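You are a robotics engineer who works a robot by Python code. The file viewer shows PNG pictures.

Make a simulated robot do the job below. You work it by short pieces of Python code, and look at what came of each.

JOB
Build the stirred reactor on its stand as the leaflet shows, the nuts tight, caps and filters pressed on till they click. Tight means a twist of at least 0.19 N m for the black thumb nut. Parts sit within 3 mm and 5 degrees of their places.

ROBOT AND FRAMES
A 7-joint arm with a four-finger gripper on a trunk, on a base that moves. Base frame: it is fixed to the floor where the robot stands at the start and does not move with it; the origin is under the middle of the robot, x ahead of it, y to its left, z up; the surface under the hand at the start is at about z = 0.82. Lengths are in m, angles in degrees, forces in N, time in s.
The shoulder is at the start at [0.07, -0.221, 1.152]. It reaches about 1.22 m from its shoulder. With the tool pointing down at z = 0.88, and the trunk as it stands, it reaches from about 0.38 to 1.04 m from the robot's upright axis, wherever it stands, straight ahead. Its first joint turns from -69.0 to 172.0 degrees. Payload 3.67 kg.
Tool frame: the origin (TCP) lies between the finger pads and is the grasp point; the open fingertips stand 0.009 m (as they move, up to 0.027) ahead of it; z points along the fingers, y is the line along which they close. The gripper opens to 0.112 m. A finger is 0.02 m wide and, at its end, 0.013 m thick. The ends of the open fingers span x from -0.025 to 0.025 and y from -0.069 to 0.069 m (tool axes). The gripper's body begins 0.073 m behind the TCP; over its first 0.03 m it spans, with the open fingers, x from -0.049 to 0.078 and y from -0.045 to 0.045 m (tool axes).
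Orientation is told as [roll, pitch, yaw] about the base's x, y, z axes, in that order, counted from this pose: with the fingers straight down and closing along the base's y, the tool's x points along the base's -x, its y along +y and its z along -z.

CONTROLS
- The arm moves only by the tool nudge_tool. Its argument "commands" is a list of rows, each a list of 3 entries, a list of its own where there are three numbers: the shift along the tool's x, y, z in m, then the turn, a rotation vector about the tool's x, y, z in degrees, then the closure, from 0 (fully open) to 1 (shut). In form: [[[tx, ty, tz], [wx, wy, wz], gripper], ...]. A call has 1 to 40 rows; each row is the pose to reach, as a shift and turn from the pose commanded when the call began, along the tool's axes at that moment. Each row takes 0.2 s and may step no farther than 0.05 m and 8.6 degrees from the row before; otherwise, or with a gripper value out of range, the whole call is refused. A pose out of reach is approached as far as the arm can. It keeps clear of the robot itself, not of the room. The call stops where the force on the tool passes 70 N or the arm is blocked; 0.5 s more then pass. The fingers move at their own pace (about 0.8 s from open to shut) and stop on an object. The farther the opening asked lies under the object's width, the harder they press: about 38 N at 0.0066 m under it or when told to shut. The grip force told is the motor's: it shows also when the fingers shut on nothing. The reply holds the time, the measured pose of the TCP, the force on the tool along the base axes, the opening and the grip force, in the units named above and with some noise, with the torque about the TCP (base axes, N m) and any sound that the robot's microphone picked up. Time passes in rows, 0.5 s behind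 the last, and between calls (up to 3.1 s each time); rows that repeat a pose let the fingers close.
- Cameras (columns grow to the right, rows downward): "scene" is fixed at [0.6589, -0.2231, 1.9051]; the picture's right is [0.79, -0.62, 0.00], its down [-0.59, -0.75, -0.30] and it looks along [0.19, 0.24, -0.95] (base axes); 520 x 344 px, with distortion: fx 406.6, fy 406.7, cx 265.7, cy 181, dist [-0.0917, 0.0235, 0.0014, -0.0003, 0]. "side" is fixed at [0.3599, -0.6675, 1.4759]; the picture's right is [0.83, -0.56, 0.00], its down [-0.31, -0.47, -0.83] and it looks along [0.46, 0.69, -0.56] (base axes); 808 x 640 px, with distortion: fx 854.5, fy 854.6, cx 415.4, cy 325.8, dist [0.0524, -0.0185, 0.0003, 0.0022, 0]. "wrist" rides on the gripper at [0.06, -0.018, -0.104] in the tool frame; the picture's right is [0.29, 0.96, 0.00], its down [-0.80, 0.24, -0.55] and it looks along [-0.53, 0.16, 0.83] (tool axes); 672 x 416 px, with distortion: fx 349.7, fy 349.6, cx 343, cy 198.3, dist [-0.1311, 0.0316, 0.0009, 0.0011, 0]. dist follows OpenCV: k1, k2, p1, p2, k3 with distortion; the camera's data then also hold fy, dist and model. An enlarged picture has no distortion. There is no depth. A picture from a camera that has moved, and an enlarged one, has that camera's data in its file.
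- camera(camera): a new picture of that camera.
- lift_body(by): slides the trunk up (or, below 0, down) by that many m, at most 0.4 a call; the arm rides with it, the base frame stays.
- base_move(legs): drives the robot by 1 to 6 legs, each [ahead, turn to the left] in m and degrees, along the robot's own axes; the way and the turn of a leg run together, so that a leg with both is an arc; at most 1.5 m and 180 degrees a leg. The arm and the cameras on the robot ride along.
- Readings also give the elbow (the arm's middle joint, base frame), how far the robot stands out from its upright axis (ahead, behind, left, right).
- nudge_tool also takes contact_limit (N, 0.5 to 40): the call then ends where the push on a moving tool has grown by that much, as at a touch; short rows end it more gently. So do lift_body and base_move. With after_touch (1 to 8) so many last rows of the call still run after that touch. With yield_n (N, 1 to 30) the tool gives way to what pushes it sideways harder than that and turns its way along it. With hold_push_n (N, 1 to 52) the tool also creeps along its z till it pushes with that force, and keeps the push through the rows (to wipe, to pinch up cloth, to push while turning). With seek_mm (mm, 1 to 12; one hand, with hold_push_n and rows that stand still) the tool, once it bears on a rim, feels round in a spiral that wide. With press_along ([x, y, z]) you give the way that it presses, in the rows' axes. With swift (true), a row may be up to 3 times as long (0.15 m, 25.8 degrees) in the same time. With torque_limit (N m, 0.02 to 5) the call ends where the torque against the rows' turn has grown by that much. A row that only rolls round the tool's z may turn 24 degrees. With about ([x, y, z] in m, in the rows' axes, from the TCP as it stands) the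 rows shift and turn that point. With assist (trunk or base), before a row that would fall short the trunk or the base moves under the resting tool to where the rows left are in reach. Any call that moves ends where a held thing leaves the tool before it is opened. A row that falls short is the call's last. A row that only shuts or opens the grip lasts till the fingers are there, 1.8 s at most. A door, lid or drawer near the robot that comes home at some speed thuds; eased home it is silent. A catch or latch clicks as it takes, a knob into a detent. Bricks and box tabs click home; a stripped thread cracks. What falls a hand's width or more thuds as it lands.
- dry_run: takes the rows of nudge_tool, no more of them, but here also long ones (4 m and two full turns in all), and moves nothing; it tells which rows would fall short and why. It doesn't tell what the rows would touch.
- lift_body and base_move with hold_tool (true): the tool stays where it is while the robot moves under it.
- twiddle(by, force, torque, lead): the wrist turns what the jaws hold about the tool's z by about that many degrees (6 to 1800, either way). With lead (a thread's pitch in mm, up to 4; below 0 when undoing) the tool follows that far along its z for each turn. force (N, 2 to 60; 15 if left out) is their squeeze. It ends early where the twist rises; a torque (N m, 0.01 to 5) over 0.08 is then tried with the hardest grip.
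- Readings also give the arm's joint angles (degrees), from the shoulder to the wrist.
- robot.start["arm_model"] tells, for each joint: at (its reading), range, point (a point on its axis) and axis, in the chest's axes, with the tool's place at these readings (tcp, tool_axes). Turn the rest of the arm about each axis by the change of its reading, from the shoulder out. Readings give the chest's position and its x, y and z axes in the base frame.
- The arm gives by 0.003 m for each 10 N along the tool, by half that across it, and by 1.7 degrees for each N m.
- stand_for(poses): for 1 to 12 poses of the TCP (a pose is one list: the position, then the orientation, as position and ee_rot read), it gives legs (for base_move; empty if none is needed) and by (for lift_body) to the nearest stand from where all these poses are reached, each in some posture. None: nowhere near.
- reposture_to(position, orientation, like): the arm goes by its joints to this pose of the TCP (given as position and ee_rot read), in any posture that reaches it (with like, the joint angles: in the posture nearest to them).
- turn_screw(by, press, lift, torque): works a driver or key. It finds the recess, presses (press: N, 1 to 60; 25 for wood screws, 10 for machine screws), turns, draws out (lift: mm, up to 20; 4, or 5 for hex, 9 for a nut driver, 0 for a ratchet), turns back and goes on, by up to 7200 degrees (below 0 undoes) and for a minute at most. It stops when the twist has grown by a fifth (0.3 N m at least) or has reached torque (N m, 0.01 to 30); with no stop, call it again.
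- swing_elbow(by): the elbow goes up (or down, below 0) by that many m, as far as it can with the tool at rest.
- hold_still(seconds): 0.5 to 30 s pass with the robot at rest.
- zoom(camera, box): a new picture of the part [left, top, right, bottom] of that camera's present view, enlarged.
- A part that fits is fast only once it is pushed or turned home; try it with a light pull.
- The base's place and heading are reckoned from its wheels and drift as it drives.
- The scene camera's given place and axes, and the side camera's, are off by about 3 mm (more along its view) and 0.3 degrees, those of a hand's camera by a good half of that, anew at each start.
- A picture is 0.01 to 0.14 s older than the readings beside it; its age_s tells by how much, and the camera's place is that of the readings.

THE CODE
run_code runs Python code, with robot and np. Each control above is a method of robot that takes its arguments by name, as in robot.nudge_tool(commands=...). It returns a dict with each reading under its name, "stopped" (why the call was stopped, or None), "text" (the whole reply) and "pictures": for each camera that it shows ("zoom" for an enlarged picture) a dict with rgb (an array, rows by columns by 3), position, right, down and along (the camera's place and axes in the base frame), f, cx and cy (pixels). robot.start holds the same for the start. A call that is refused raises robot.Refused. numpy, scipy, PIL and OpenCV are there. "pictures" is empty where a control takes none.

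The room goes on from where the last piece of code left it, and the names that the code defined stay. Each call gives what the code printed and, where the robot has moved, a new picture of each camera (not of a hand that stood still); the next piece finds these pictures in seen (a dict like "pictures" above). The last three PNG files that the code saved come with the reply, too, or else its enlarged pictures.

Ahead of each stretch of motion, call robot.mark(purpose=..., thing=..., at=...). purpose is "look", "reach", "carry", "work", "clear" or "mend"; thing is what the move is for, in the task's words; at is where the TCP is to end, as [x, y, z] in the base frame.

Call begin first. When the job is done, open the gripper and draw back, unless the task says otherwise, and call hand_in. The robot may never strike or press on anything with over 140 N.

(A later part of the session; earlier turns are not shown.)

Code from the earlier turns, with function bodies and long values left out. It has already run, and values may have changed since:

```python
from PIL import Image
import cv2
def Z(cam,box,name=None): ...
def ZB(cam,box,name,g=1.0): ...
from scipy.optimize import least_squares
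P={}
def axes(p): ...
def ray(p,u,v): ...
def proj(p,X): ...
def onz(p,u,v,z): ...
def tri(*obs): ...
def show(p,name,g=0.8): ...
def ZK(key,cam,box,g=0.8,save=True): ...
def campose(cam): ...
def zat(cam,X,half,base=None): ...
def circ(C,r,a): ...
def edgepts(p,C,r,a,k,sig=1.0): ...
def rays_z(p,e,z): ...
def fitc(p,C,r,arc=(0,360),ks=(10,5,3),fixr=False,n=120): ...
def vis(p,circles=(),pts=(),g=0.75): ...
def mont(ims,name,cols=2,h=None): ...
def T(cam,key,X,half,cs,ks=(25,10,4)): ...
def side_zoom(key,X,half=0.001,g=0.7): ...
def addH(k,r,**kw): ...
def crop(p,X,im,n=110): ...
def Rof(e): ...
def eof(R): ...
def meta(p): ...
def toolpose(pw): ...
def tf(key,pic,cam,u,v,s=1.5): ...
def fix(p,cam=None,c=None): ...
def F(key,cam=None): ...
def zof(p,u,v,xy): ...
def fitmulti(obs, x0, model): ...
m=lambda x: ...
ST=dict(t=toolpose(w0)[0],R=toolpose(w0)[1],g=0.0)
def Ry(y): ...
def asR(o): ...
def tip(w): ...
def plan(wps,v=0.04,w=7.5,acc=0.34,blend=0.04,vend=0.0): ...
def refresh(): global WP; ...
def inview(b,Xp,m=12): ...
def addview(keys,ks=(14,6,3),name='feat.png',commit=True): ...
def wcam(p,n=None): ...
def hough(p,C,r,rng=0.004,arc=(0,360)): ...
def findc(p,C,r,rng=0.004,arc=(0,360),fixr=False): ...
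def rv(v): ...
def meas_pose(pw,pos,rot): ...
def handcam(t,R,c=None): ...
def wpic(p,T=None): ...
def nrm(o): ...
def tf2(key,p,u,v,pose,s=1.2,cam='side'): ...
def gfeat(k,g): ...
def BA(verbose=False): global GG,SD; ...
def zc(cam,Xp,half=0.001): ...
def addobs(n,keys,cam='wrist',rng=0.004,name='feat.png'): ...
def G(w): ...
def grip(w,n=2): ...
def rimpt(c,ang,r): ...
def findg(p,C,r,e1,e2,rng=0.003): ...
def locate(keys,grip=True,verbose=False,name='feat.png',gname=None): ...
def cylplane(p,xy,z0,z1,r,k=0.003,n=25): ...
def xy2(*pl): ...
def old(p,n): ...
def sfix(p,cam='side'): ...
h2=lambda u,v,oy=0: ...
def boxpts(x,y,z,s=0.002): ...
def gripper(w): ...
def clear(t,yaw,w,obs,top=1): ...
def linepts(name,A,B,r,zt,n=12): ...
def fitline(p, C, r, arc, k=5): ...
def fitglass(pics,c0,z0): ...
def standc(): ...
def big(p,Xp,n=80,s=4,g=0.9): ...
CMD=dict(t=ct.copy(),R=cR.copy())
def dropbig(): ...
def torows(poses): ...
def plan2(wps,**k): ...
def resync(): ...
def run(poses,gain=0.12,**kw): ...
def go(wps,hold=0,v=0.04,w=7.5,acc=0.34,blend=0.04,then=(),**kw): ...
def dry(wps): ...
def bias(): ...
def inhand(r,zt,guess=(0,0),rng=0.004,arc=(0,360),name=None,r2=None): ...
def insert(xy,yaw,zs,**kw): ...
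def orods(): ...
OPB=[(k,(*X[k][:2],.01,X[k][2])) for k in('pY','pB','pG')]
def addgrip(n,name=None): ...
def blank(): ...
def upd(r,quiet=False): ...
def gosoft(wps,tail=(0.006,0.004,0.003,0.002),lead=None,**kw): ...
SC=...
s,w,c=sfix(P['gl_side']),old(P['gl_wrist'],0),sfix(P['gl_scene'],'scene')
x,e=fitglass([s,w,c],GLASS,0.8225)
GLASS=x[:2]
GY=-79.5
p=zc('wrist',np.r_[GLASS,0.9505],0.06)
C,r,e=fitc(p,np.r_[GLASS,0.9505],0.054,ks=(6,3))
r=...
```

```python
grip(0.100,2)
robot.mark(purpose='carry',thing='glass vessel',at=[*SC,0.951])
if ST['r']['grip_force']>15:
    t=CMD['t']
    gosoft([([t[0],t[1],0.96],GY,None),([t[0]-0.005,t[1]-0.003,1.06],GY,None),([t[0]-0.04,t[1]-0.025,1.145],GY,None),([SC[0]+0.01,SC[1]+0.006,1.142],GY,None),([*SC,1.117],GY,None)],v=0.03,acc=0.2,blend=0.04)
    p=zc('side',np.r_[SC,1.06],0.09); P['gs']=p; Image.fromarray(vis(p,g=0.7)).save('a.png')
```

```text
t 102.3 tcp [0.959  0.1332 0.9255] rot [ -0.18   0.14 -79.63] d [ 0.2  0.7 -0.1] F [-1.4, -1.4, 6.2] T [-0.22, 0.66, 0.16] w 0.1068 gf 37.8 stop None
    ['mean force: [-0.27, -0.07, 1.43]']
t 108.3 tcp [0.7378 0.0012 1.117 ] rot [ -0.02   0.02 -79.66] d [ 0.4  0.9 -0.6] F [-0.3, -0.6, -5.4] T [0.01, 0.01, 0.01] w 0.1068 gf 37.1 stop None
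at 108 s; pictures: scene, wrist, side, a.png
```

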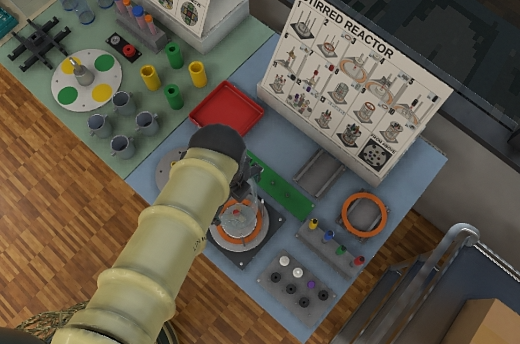

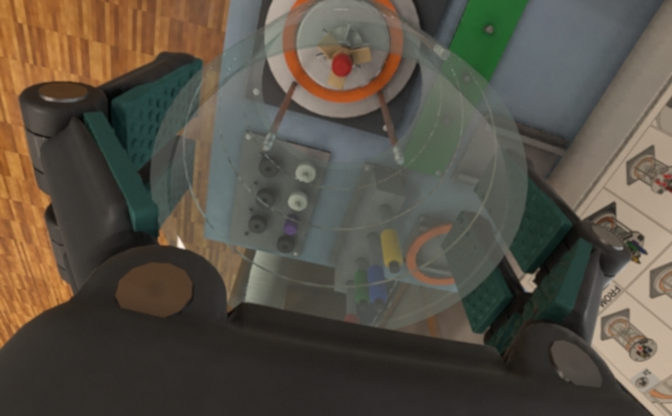

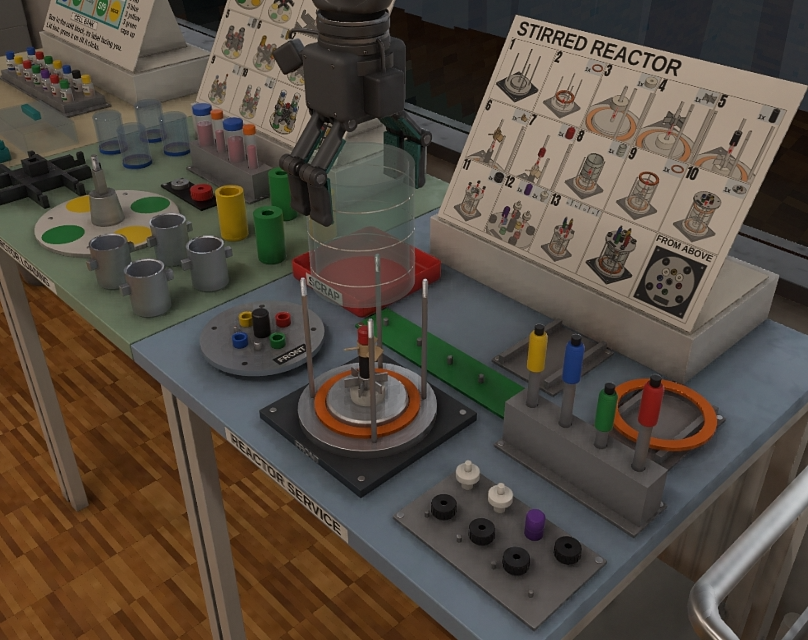

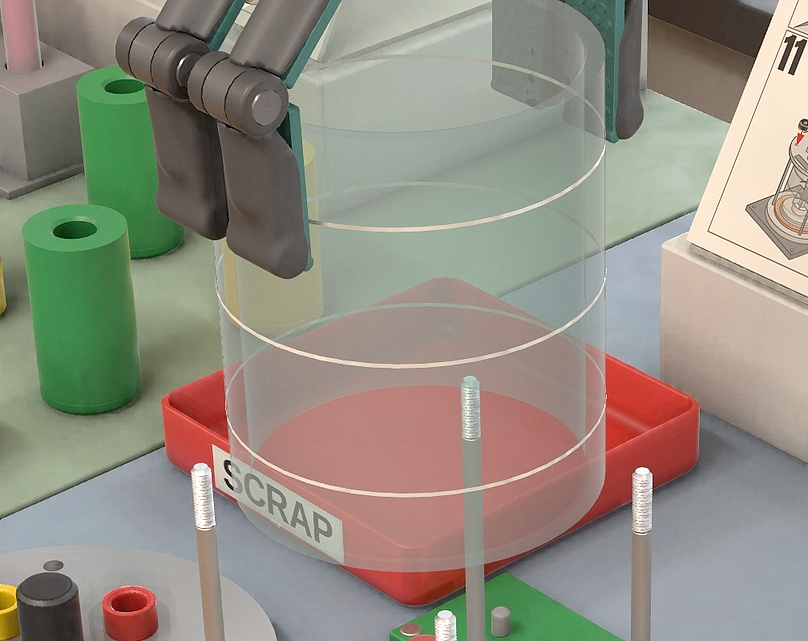

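```python
def glasslines(p,zb):
    out=[]; d=p['position'][:2]-SC; a=np.degrees(np.arctan2(d[1],d[0]))
    for i in range(3):
        z=zb+0.022+0.04*i; C=np.r_[SC,z]
        for k in(14,5):
            e=fitline(p,C,.0541,(a-(75 if i<2 else 20),a+80),k)
            def f(x):
                Q=rays_z(p,e,x[2]); return np.r_[(np.hypot(Q[:,0]-x[0],Q[:,1]-x[1])-.0541)*1000,(x[2]-z)*1000*3]
            o=least_squares(f,C,loss='cauchy',f_scale=.2,x_scale=1e-3); C=o.x
        out.append(C); print(i,(C-np.r_[SC,z])*1000,np.median(np.abs(o.fun)))
    return out
zb=ST['t'][2]-(0.9255-0.8231)+0.000
o=glasslines(P['gs'],zb)
ok=max(np.hypot(*(c[:2]-SC)) for c in o)<0.005
if ok:
    gosoft([([*SC,0.9655],GY,None)],v=0.018,acc=0.4)
    n=locate(['t-+','t++'],name=None)
    p=zc('side',np.r_[SC,0.91],0.09); P['gs']=p; Image.fromarray(vis(p,g=0.7)).save('a.png'); glasslines(p,ST['t'][2]-0.1024); print('bias',bias()*1000)
```

```text
0 [-0.9941 -1.3404 -0.0071] 0.07860489954487904
1 [-1.3132 -1.5258 -0.0073] 0.07146066489778502
2 [-1.7851 -1.7615  0.0025] 0.026133215774090668
t 111.5 tcp [0.7367 0.0019 0.966 ] rot [  0.     0.05 -79.68] d [-0.6 -0.6  0.4] F [-0.2, 0.2, -4.9] T [-0.01, 0.0, 0.02] w 0.1068 gf 37.8 stop None
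t++ [0.6  0.18 0.  ] 4.0 0.006 True | 
side screws 4 [-0.1  3. ]
cost 67.3 n 204 wrist [ 1.7226 -0.4144  0.6605] [-0.2343 -0.053  -0.1102] sd [0.11 0.36 0.56]
plate screw [ 0.8378 -0.1218  0.8262] pose errs {15: [np.float64(-0.3), np.float64(0.3), np.float64(-0.5)], 16: [np.float64(0.0), np.float64(0.0), np.float64(0.1)], 17: [np.float64(0.8), np.float64(-0.2), np.float64(0.4)], 18: [np.float64(-0.1), np.float64(-0.2), np.float64(-0.3)]}
tool [0.7366 0.0017 0.9657] [  0.01   0.04 -79.68]
0 [-1.4233 -0.2028 -0.0025] 0.053181336368987586
1 [-1.6841 -0.2838 -0.0053] 0.06734923648895469
2 [-2.0023 -0.3813  0.0014] 0.052084329197676915
bias [-1.2321  0.5169  0.1705]
at 112 s; pictures: scene, wrist, side, a.png
```

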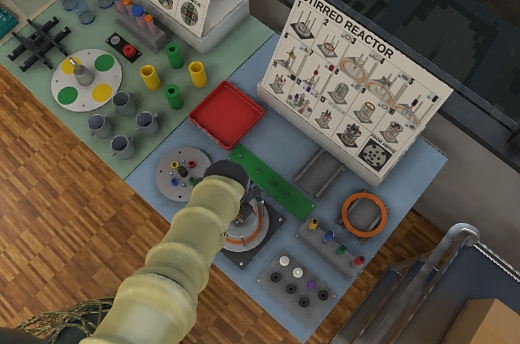

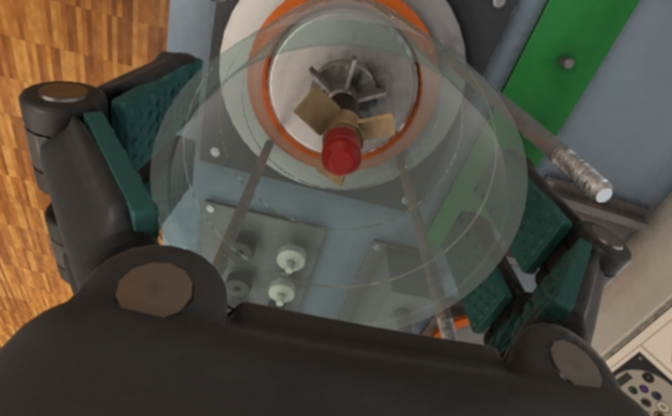

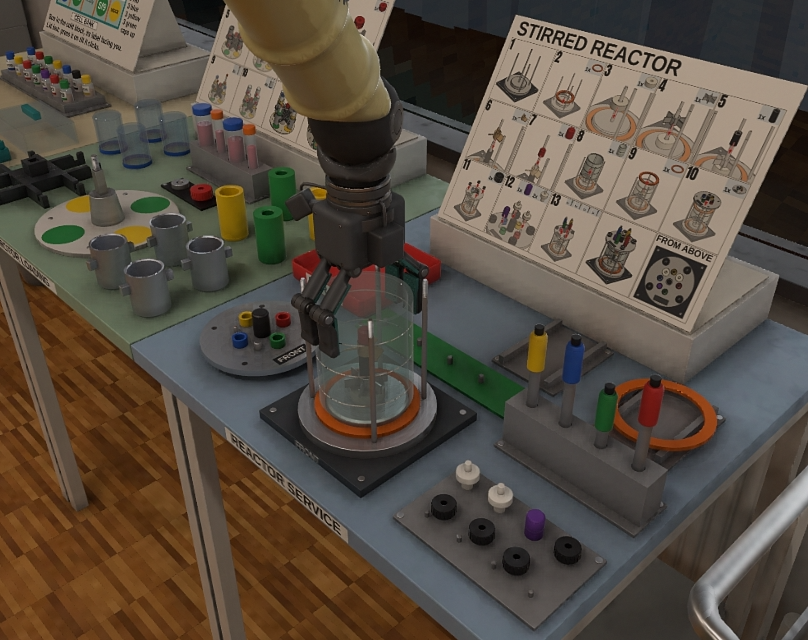

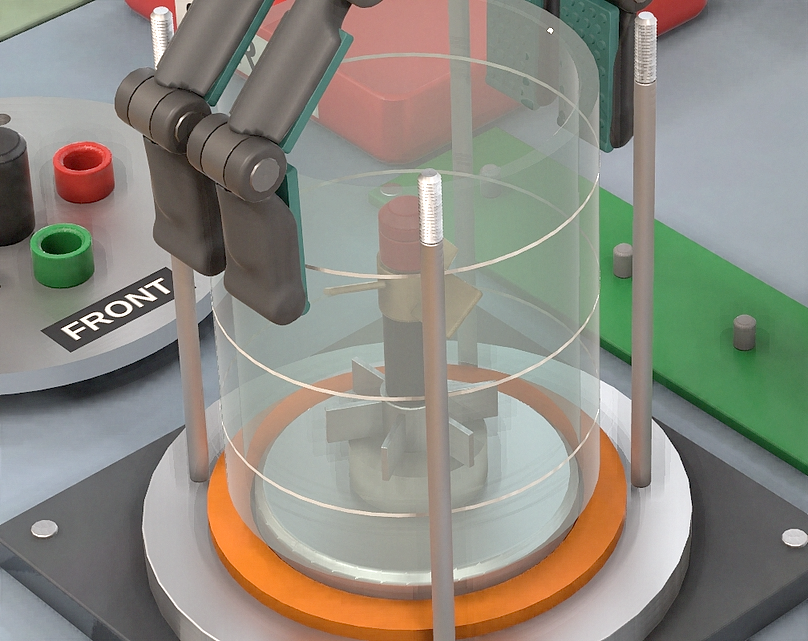

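```python
CMD['t']=CMD['t']+np.array([-0.001,0.0003,0])
r=insert(SC,GY,[0.962,0.959,0.956,0.953,0.951,0.9495,0.948,0.947],contact_limit=7)
p=zc('side',np.r_[SC,0.91],0.09); P['gs']=p; Image.fromarray(vis(p,g=0.7)).save('a.png'); o=glasslines(p,0.8478)
```

```text
t 113.3 tcp [0.738  0.0017 0.9554] rot [  0.03   0.08 -79.66] d [-0.5 -1.   0.4] F [0.0, 0.3, -3.0] T [0.0, 0.02, 0.02] w 0.1068 gf 37.6 stop stopped in row 6: the force on the tool changed by as much as was asked; the commanded pose now lies on the row's line, as far along as the tool got
    ["stopped in row 6: the force on the tool changed by as much as was asked; the commanded pose now lies on the row's line, as far along as the tool got"]
0 [2.8587 5.2149 0.0072] 0.08122650051432811
1 [2.7942 5.5064 0.0076] 0.0766248439934697
2 [3.0208 5.766  0.0036] 0.08506070095923995
at 113 s; pictures: scene, wrist, side, a.png
```

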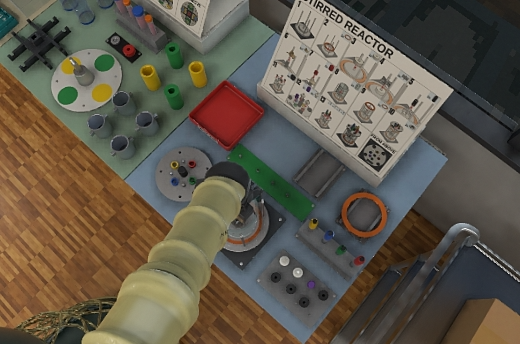

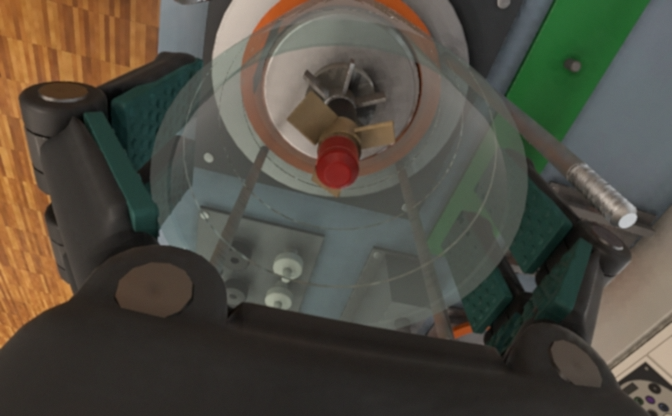

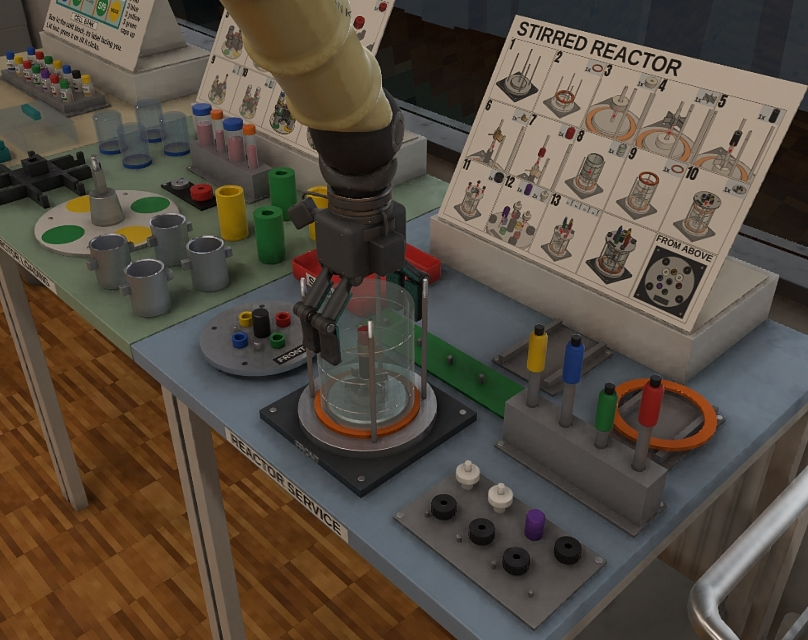

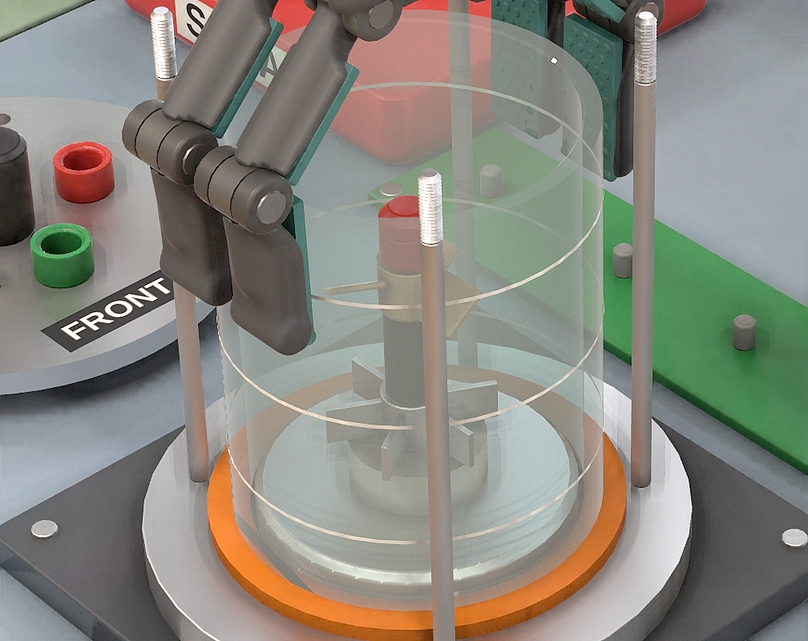

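```python
CMD['t']=np.r_[SC,ST['t'][2]]
r=insert(SC,GY,[0.954,0.9525,0.951,0.9495,0.9485,0.9485],contact_limit=12)
p=zc('side',np.r_[SC,0.91],0.09); P['gs']=p; Image.fromarray(vis(p,g=0.7)).save('a.png'); o=glasslines(p,0.8478+0.0013)
```

```text
t 114.8 tcp [0.7385 0.0016 0.9554] rot [  0.02   0.06 -79.65] d [-0.5 -0.9  0.3] F [0.2, -0.3, -2.8] T [0.0, 0.05, 0.02] w 0.1068 gf 37.0 stop stopped in row 5: the force on the tool changed by as much as was asked; the commanded pose now lies on the row's line, as far along as the tool got
    ["stopped in row 5: the force on the tool changed by as much as was asked; the commanded pose now lies on the row's line, as far along as the tool got"]
0 [2.6473 3.7485 0.0054] 0.06565205423093856
1 [2.5485 3.9273 0.0061] 0.07436973526082913
2 [2.6474 4.1276 0.003 ] 0.07296440687983019
at 115 s; pictures: scene, wrist, side, a.png
```

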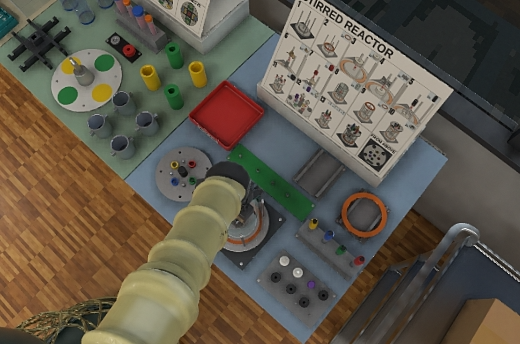

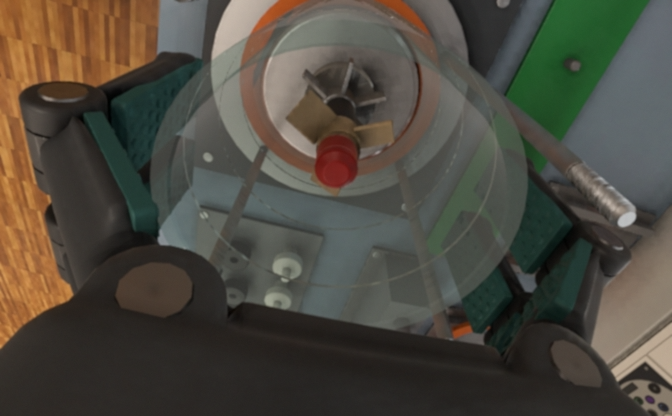

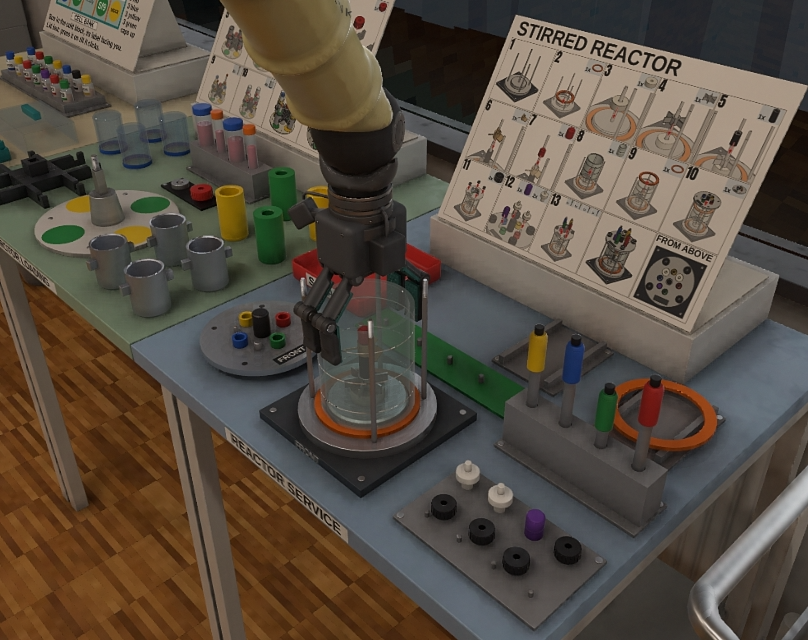

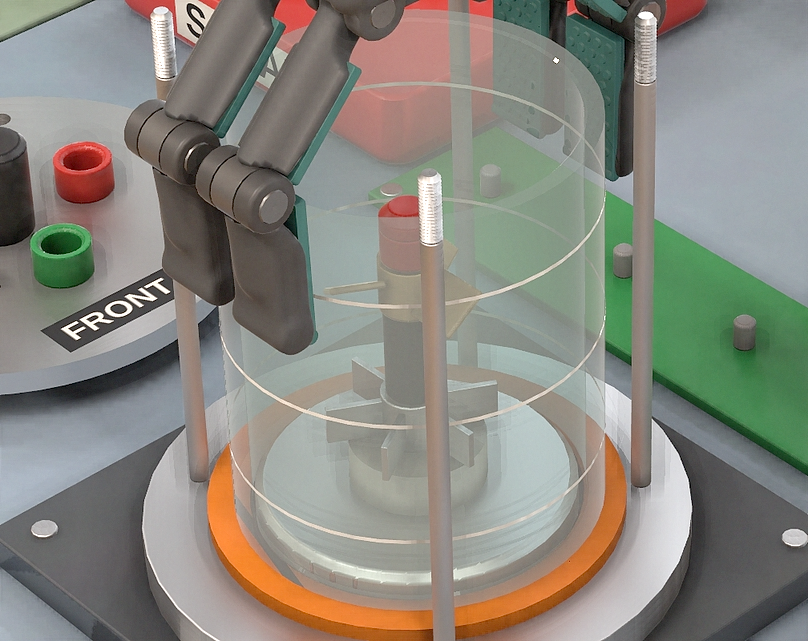

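```python
fr=np.r_[rimpt(SC,-140,0.05),0.85]; p=zc('side',fr,0.02); P['f1']=p
Image.fromarray(vis(p,g=1.0)).save('a.png')
Image.fromarray(vis(p,[(np.r_[SC,0.8478],0.061),(np.r_[SC,0.8438],0.061),(np.r_[SC,0.8478],0.054)],g=1.0)).save('b.png')
p=zc('side',np.r_[rimpt(SC,-50,0.05),0.85],0.02); P['f2']=p
Image.fromarray(vis(p,g=1.0)).save('c.png')
```

```text
at 115 s; pictures: a.png, b.png, c.png
```

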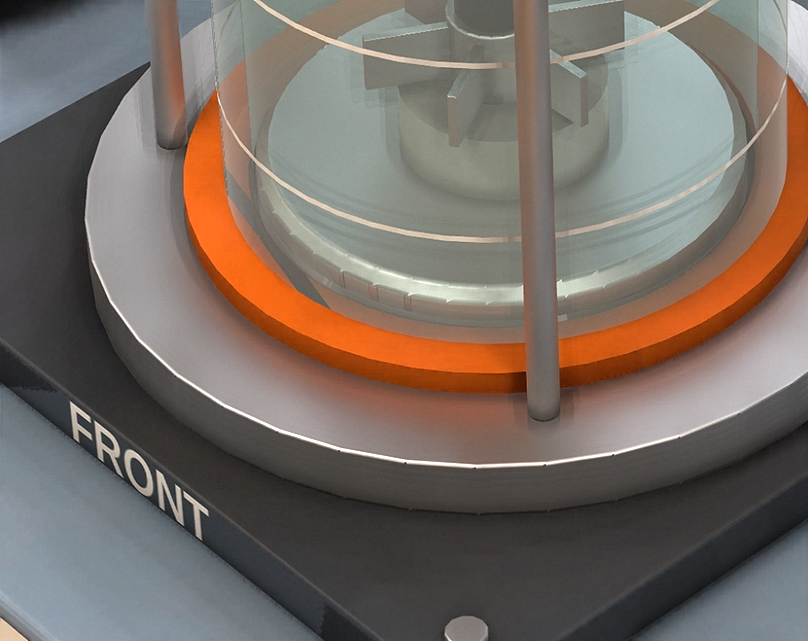

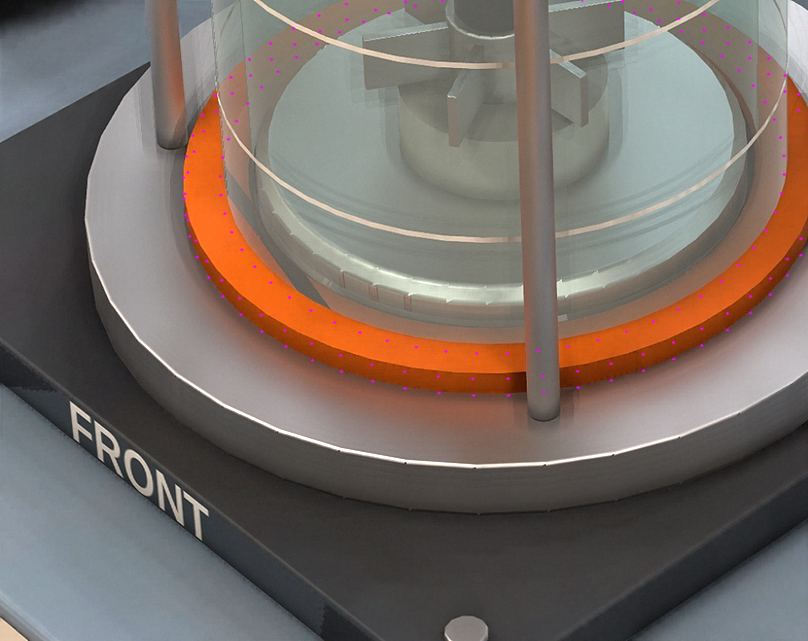

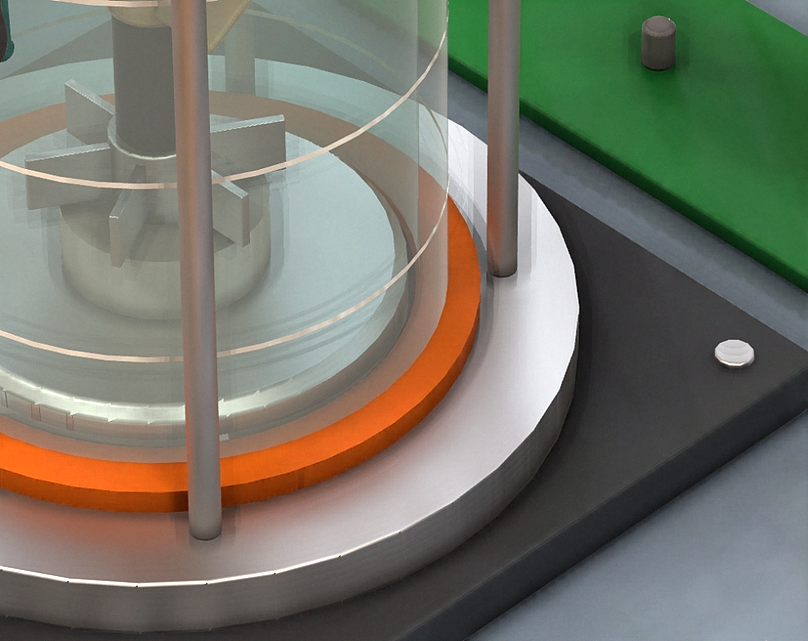

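```python
p=P['f1']; az=np.degrees(np.arctan2(*(p['position'][:2]-SC)[::-1]))
for nm,u,r in[('line',(497,240),.0541),('foot',(497,343),.054),('gasket top',(497,373),.061),('gasket bottom',(497,392),.061),('flange',(497,465),.08),('boss top',(497,287),.0445),('boss chamfer',(497,303),.047)]:
    o,d=ray(p,*u); a=d[0]**2+d[1]**2; b=2*np.dot(d[:2],o[:2]-SC); c=np.sum((o[:2]-SC)**2)-r*r; t=(-b-np.sqrt(b*b-4*a*c))/(2*a); print(nm,o+t*d)
for nm,C,r,arc in[('gasket',np.r_[SC,0.8485],.061,(-60,-10)),]:
    pass
s=sfix(P['gl_side'])
for nm,u in[('line',(370,530)),('foot',(370,591)),('line2',(378,418)),('top',(385,227))]:
    o,d=ray(s,*u); a=d[0]**2+d[1]**2; b=2*np.dot(d[:2],o[:2]-GLASS); c=np.sum((o[:2]-GLASS)**2)-.054**2; t=(-b-np.sqrt(b*b-4*a*c))/(2*a); print('on table',nm,o+t*d)
Image.fromarray(cv2.resize(vis(p,g=1.0)[200:420,380:660],None,fx=3,fy=3,interpolation=cv2.INTER_CUBIC)).save('a.png')
Image.fromarray(cv2.resize(vis(s,g=1.0)[480:640,260:500],None,fx=3,fy=3,interpolation=cv2.INTER_CUBIC)).save('b.png')
```

```text
line [ 0.7098 -0.0452  0.8748]
foot [ 0.7093 -0.0447  0.8502]
gasket top [ 0.7057 -0.0507  0.8491]
gasket bottom [ 0.7056 -0.0506  0.8445]
flange [ 0.6958 -0.067   0.8441]
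boss top [ 0.7143 -0.0366  0.8555]
boss chamfer [ 0.713  -0.0388  0.8538]
on table line [0.9269 0.0898 0.845 ]
on table foot [0.9275 0.0894 0.8226]
on table line2 [0.9279 0.0891 0.8851]
on table top [0.9279 0.0891 0.9498]
at 115 s; pictures: a.png, b.png
```

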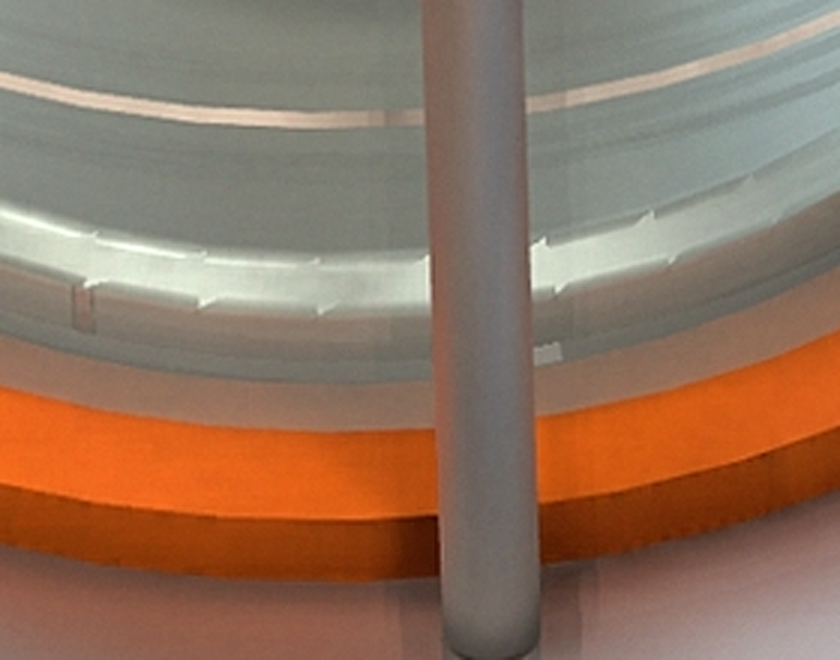

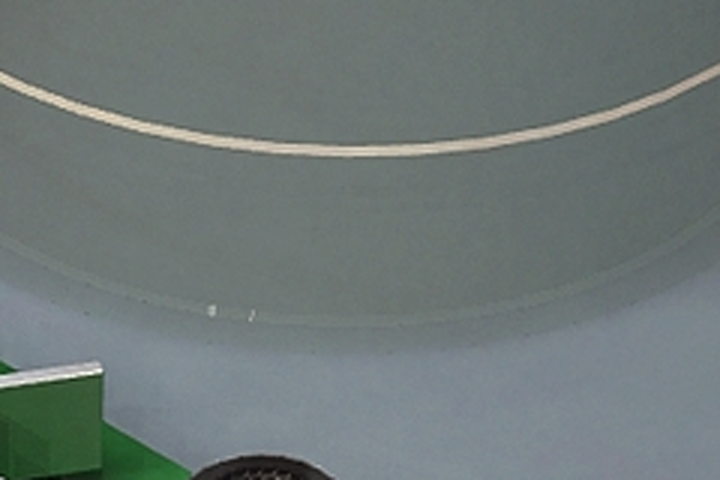

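```python
out=[]
for p in(old(P['wrist_r2'],0),sfix(P['scene_r2'],'scene')):
    out.append(fitc(p,[1.014,-0.192,0.8405],0.061,ks=(14,8,3))[0]); print(out[-1])
RING2=np.mean(out,0); q2=rimpt(RING2,190.5,0.051)
print(clear(np.r_[q2,0.863],-79.5,0.033,OPB+[('pR',(0.889,-0.269,.01,.993))],2))
robot.mark(purpose='clear',thing='glass vessel',at=[*SC,1.06])
t=CMD['t']+[0,0,-0.0005]
run([(t,CMD['R'],G(0.107)),(t,CMD['R'],0.0),(t,CMD['R'],0.0)])
robot.mark(purpose='reach',thing='second orange gasket ring',at=[*q2,0.8635])
t=CMD['t']
gosoft([([t[0],t[1],1.0],GY,0.0),([t[0],t[1],1.065],GY,0.0),([q2[0]-0.01,q2[1]+0.008,1.075],GY,G(0.04)),([*q2,0.99],GY,G(0.033)),([*q2,0.882],GY,None)],acc=0.17)
n=locate(['tr2','rack','strip1'],name=None); print('bias',bias()*1000)
p=zc('wrist',RING2,0.065); C,r,e=fitc(p,RING2,0.061,ks=(14,6,3)); print(C,r,e); Image.fromarray(vis(p,[(C,r)])).save('a.png')
p=zc('side',np.r_[SC,0.91],0.09); P['gs']=p; Image.fromarray(vis(p,g=0.7)).save('b.png'); o=glasslines(p,0.8522)
```

```text
[ 1.0137 -0.1919  0.8405]
[ 1.0131 -0.1916  0.8405]
[(np.float64(33.2), 'pG'), (np.float64(34.6), 'pB')]
t 115.5 tcp [0.7386 0.0021 0.9534] rot [ -0.05  -0.02 -79.65] d [ 1.3 -1.6  1.4] F [0.1, 0.3, 0.5] T [-0.01, -0.02, 0.0] w 0.112 gf 0.1 stop None
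    ['mean force: [-0.06, -0.07, -0.12]']
    err [ 0.1  0.5 -2.3] [-0.03  0.04 -0.15]
t 120.5 tcp [ 0.963  -0.2016  0.8794] rot [  0.16  -0.14 -79.32] d [ 1.4 -0.6 -1. ] F [-0.4, 0.1, 0.1] T [0.0, 0.0, -0.02] w 0.0326 gf 0.1 stop None
    err [-0.3 -0.5 -2.6] [-0.11 -0.19  0.18]
tr2 [-1.47  4.01  0.  ] 7.6 0.109 False | 
side screws 4 [-3.7 -7. ]
cost 69.7 n 208 wrist [ 1.7437 -0.4049  0.6137] [-0.2281 -0.0625 -0.0983] sd [0.11 0.36 0.56]
plate screw [ 0.8378 -0.1219  0.826 ] pose errs {16: [np.float64(0.0), np.float64(-0.0), np.float64(0.1)], 17: [np.float64(0.9), np.float64(-0.3), np.float64(0.4)], 18: [np.float64(-0.2), np.float64(-0.2), np.float64(-0.4)], 19: [np.float64(0.0), np.float64(0.7), np.float64(0.7)]}
tool [ 0.963  -0.2008  0.8801] [  0.16  -0.15 -79.33]
bias [-0.2258  0.2958 -1.6229]
[ 1.0129 -0.1915  0.8405] 0.06120196617929185 0.07237543526390777
0 [0.8512 0.2921 0.0001] 0.04438808127921884
1 [ 0.7764  0.2669 -0.0012] 0.012151723516255764
2 [0.6942 0.2108 0.0004] 0.008658708739693599
at 121 s; pictures: scene, wrist, side, a.png, b.png
```

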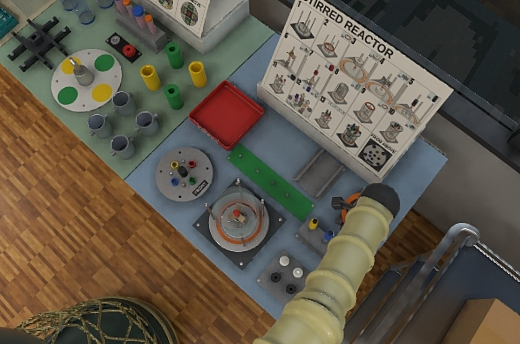

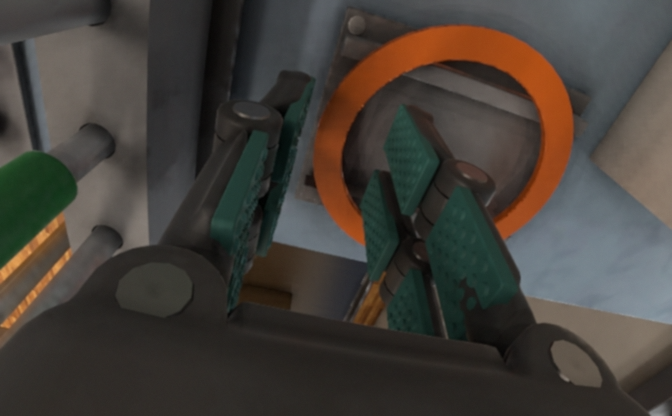

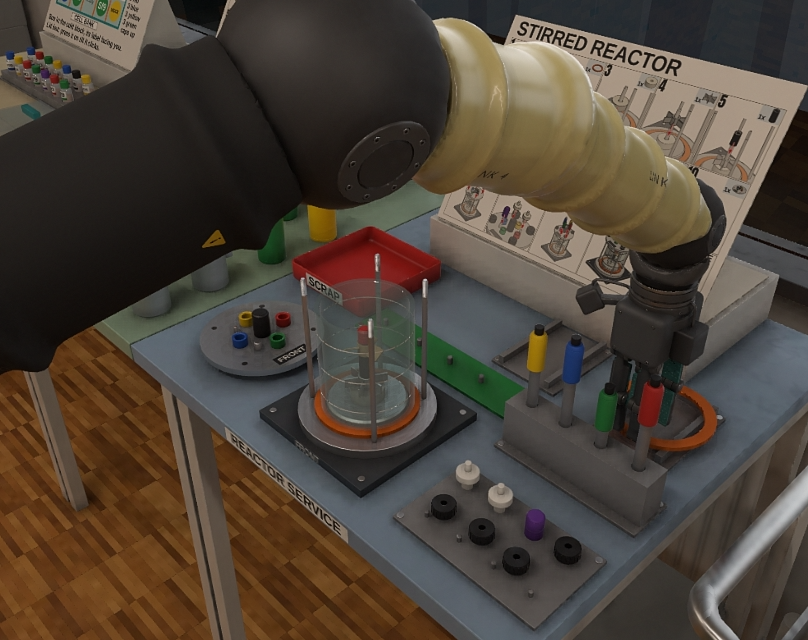

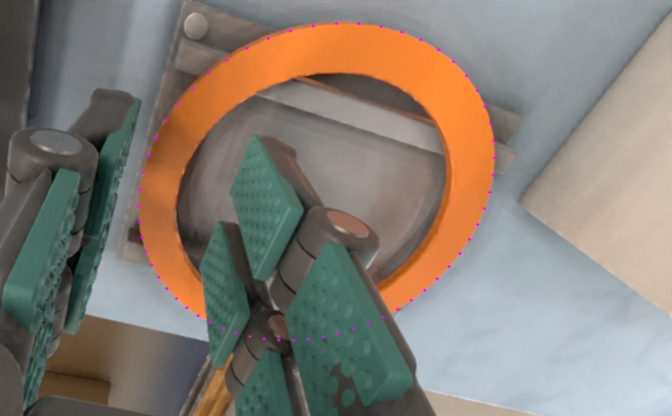

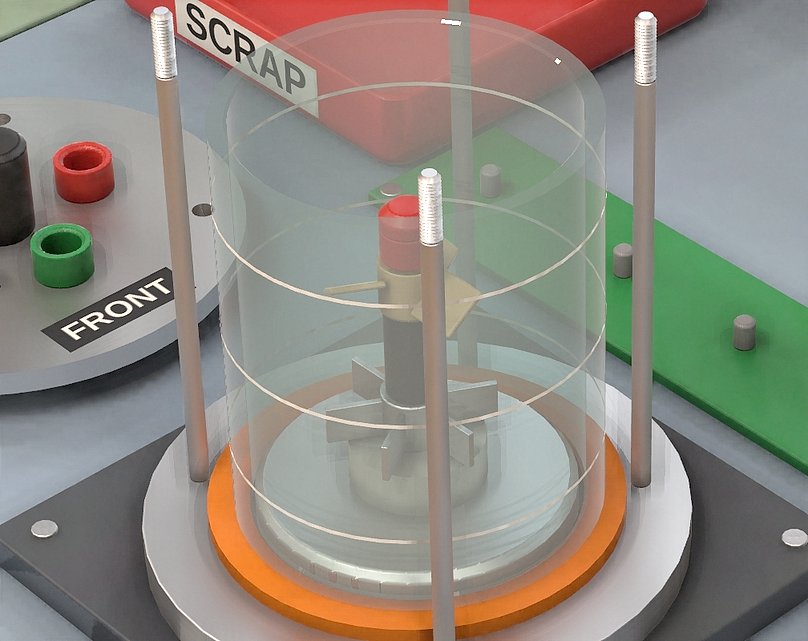

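```python
CMD['t']=CMD['t']+0.9*bias(); q2=rimpt(C,190.5,0.051)
go([([*q2,0.8637],GY,None)],v=0.006,acc=0.6,then=[G(0.0135)]*2)
p=zc('wrist',RING2,0.065)
for zt in(0.022,0.023,0.024):
    C,r,e=fitc(p,ST['t']+ST['R']@[0,0.051,zt],0.061,ks=(14,6,3)); print(ST['R'].T@(C-ST['t'])*1000,r*2000,e)
Image.fromarray(vis(p,[(C,r)])).save('a.png')
```

```text
t 122.8 tcp [ 0.962  -0.2013  0.8618] rot [  0.05  -0.11 -79.39] d [0.2 0.6 0.4] F [0.0, -0.5, -0.1] T [0.01, -0.02, 0.05] w 0.0185 gf 22.8 stop None
    ['mean force: [0.09, 0.17, -0.08]']
    err [-0.8 -0.5 -1.9] [-0.1  -0.07  0.11]
[ 0.3521 50.4139 21.9988] 122.11416579751345 0.09707014764748223
[-0.1266 50.9473 23.0002] 123.08940004688068 0.11859747338571064
[-0.6066 51.4827 24.0016] 124.07140165514306 0.11425144817550636
at 123 s; pictures: scene, wrist, side, a.png
```

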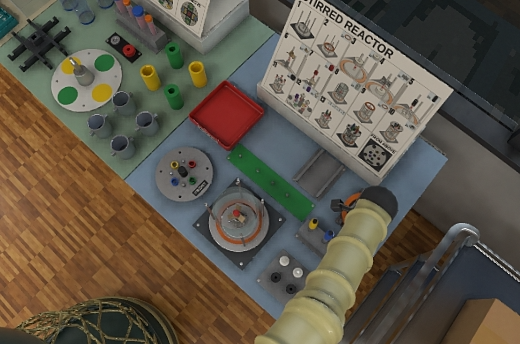

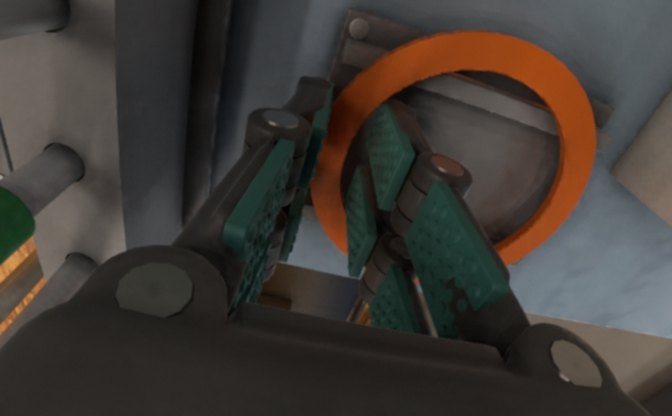

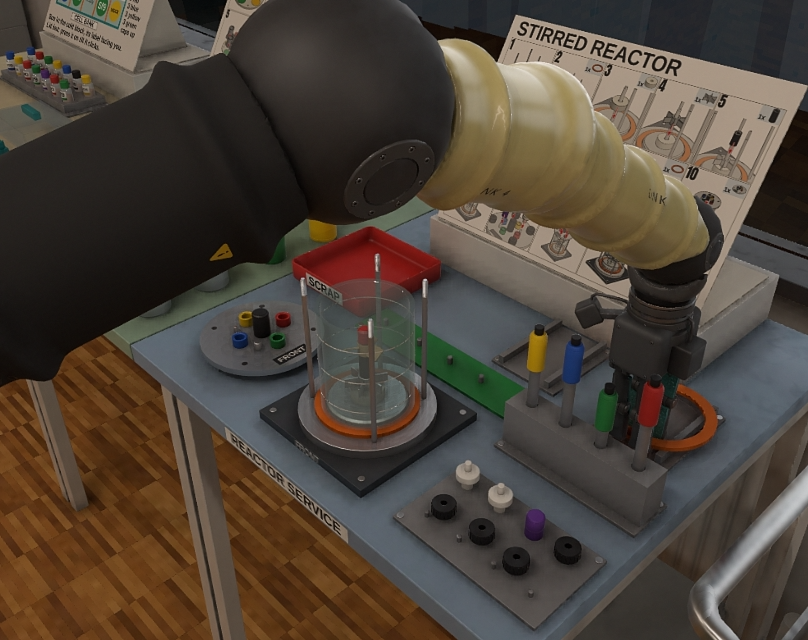

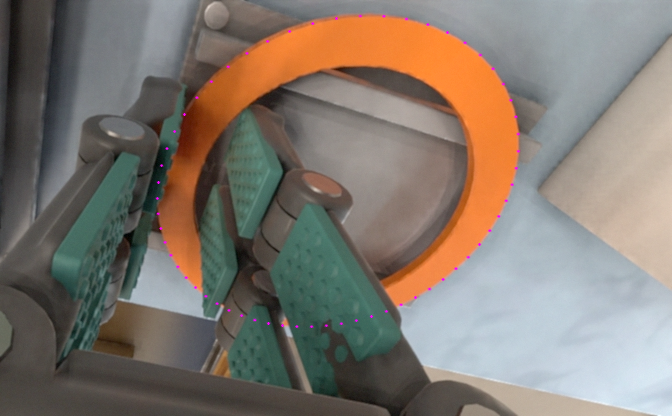

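```python
SC=standc(); GC=SC+[0.0005,0.0002]
q=GC-(Ry(GY)@[0.0002,0.0506,0])[:2]
robot.mark(purpose='carry',thing='second orange gasket ring',at=[*q,1.0065])
t=CMD['t']
gosoft([([t[0],t[1],0.95],GY,None),([t[0],t[1],1.068],GY,None),([q[0]+0.012,q[1]-0.008,1.068],GY,None),([*q,1.039],GY,None)],acc=0.25,blend=0.035)
n=locate(['t++','t+-','sc++','strip1','n2','n3'],name=None); print('bias',bias()*1000)
p=zc('wrist',ST['t']+ST['R']@[0,0.051,0.022],0.065); C,r,e=fitc(p,ST['t']+ST['R']@[0,0.051,0.022],0.061,ks=(14,6,3)); print((C[:2]-GC)*1000,r,e,ST['R'].T@(C-ST['t'])*1000)
p=zc('side',np.r_[SC,1.0],0.06); Image.fromarray(vis(p,[(C,.061)],g=0.7)).save('a.png')
```

```text
t 127.6 tcp [ 0.6884 -0.0087  1.0403] rot [  0.05   0.14 -79.39] d [ 0.7 -1.8 -1.4] F [0.1, 0.1, -1.5] T [0.02, 0.05, -0.02] w 0.0185 gf 22.1 stop None
    err [-0.1 -0.6  1.3] [ 0.14 -0.03  0.11]
t++ [1.38 1.57 0.  ] 3.8 0.092 False | t+- [-5.04  1.52  0.  ] 4.0 0.117 False | sc++ [ 2.37 -0.26  0.  ] 7.6 0.034 True | strip1 [0.63 0.38 0.  ] 7.8 0.091 False | n2 [0.83 0.42 0.  ] 6.5 0.09 False | n3 [0.61 0.07 0.  ] 6.9 0.079 False | 
side screws 4 [-0.9  3.5]
cost 70.3 n 213 wrist [ 1.749  -0.4067  0.6133] [-0.2271 -0.0647 -0.0974] sd [0.11 0.36 0.56]
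plate screw [ 0.8378 -0.1219  0.826 ] pose errs {17: [np.float64(0.9), np.float64(-0.3), np.float64(0.4)], 18: [np.float64(-0.2), np.float64(-0.2), np.float64(-0.4)], 19: [np.float64(0.0), np.float64(0.7), np.float64(0.7)], 20: [np.float64(-0.2), np.float64(-0.1), np.float64(-0.4)]}
tool [ 0.6882 -0.0088  1.0399] [  0.06   0.13 -79.39]
bias [-0.323  -0.6646  0.7345]
[-0.5209 -0.3664] 0.061047171317389216 0.15458140797631678 [ 0.4533 50.4658 22.0005]
at 128 s; pictures: scene, wrist, side, a.png
```

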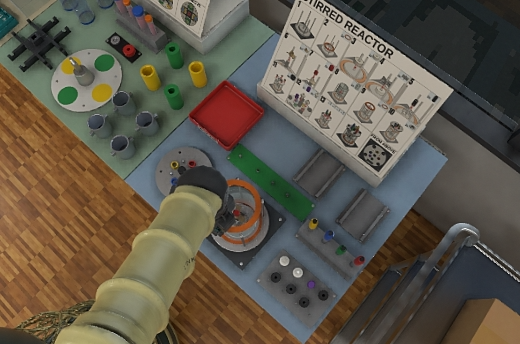

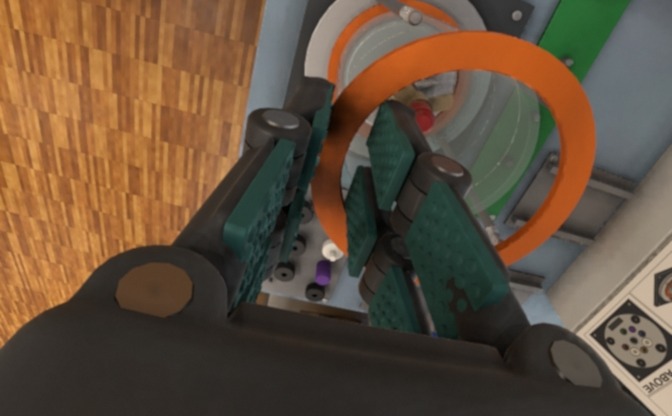

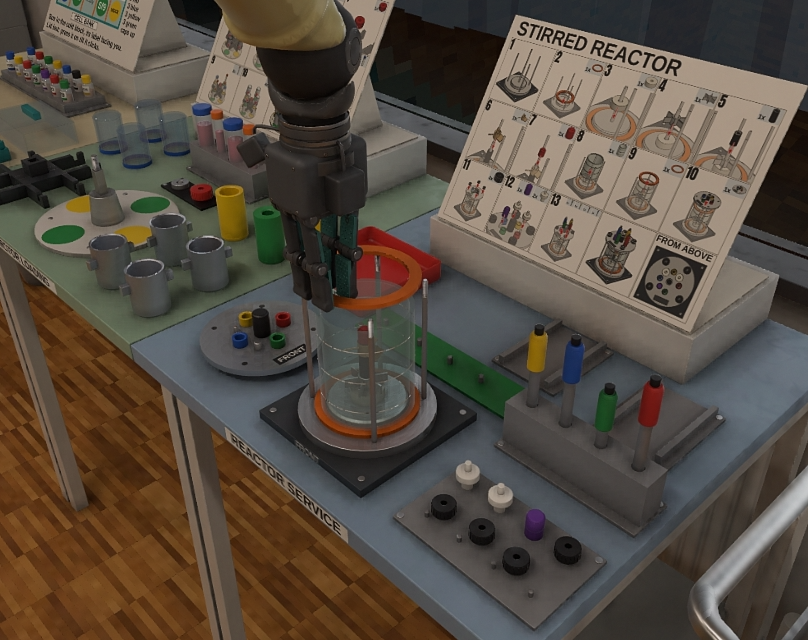

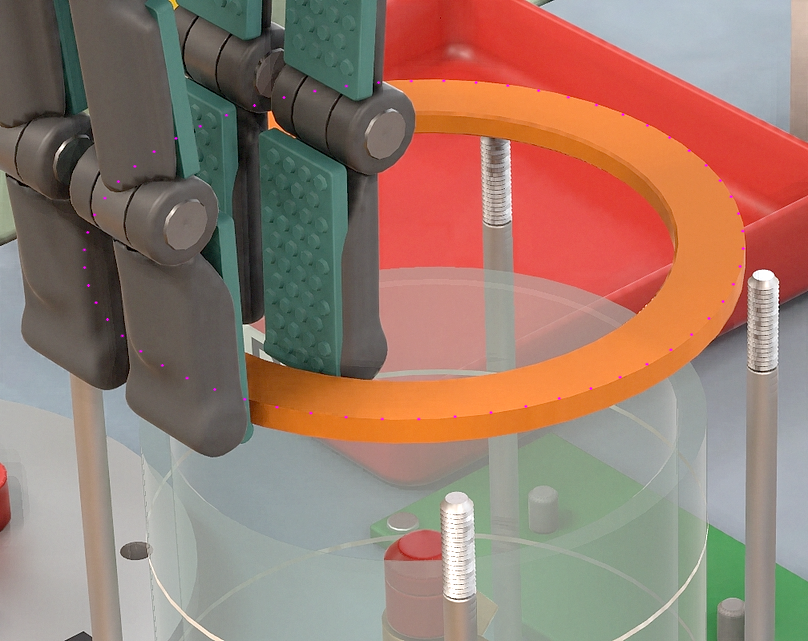

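```python
CMD['t']=CMD['t']+0.8*bias()
r=insert(q,GY,[1.037,1.033,1.028,1.02,1.013,1.010,1.0082,1.0068],contact_limit=4)
p=zc('wrist',ST['t']+ST['R']@[0,0.051,0.022],0.065); C,r,e=fitc(p,ST['t']+ST['R']@[0,0.051,0.022],0.061,ks=(14,6,3)); print(C,r,e,ST['R'].T@(C-ST['t'])*1000)
p=zc('side',np.r_[SC,0.985],0.06); C,r,e=fitc(p,np.r_[SC,0.985],0.061,arc=(-60,90),ks=(10,5,3),fixr=True); print((C[:2]-SC)*1000,e); Image.fromarray(vis(p,[(C,.061)],g=0.7)).save('a.png')
```

```text
t 129.7 tcp [ 0.6881 -0.0077  1.0057] rot [ -0.     0.18 -79.46] d [1.4 0.8 0.1] F [-0.3, 0.4, 0.2] T [-0.02, 0.05, 0.0] w 0.0185 gf 22.7 stop None
    err [-0.4  0.3 -1.1] [0.17 0.04 0.04]
[0.7376 0.002  0.9837] 0.06101081241230307 0.1844321870561015 [ 0.4473 50.4687 22.0014]
[ 0.2275 -0.1212] 0.11412688327830378
at 130 s; pictures: scene, wrist, side, a.png
```

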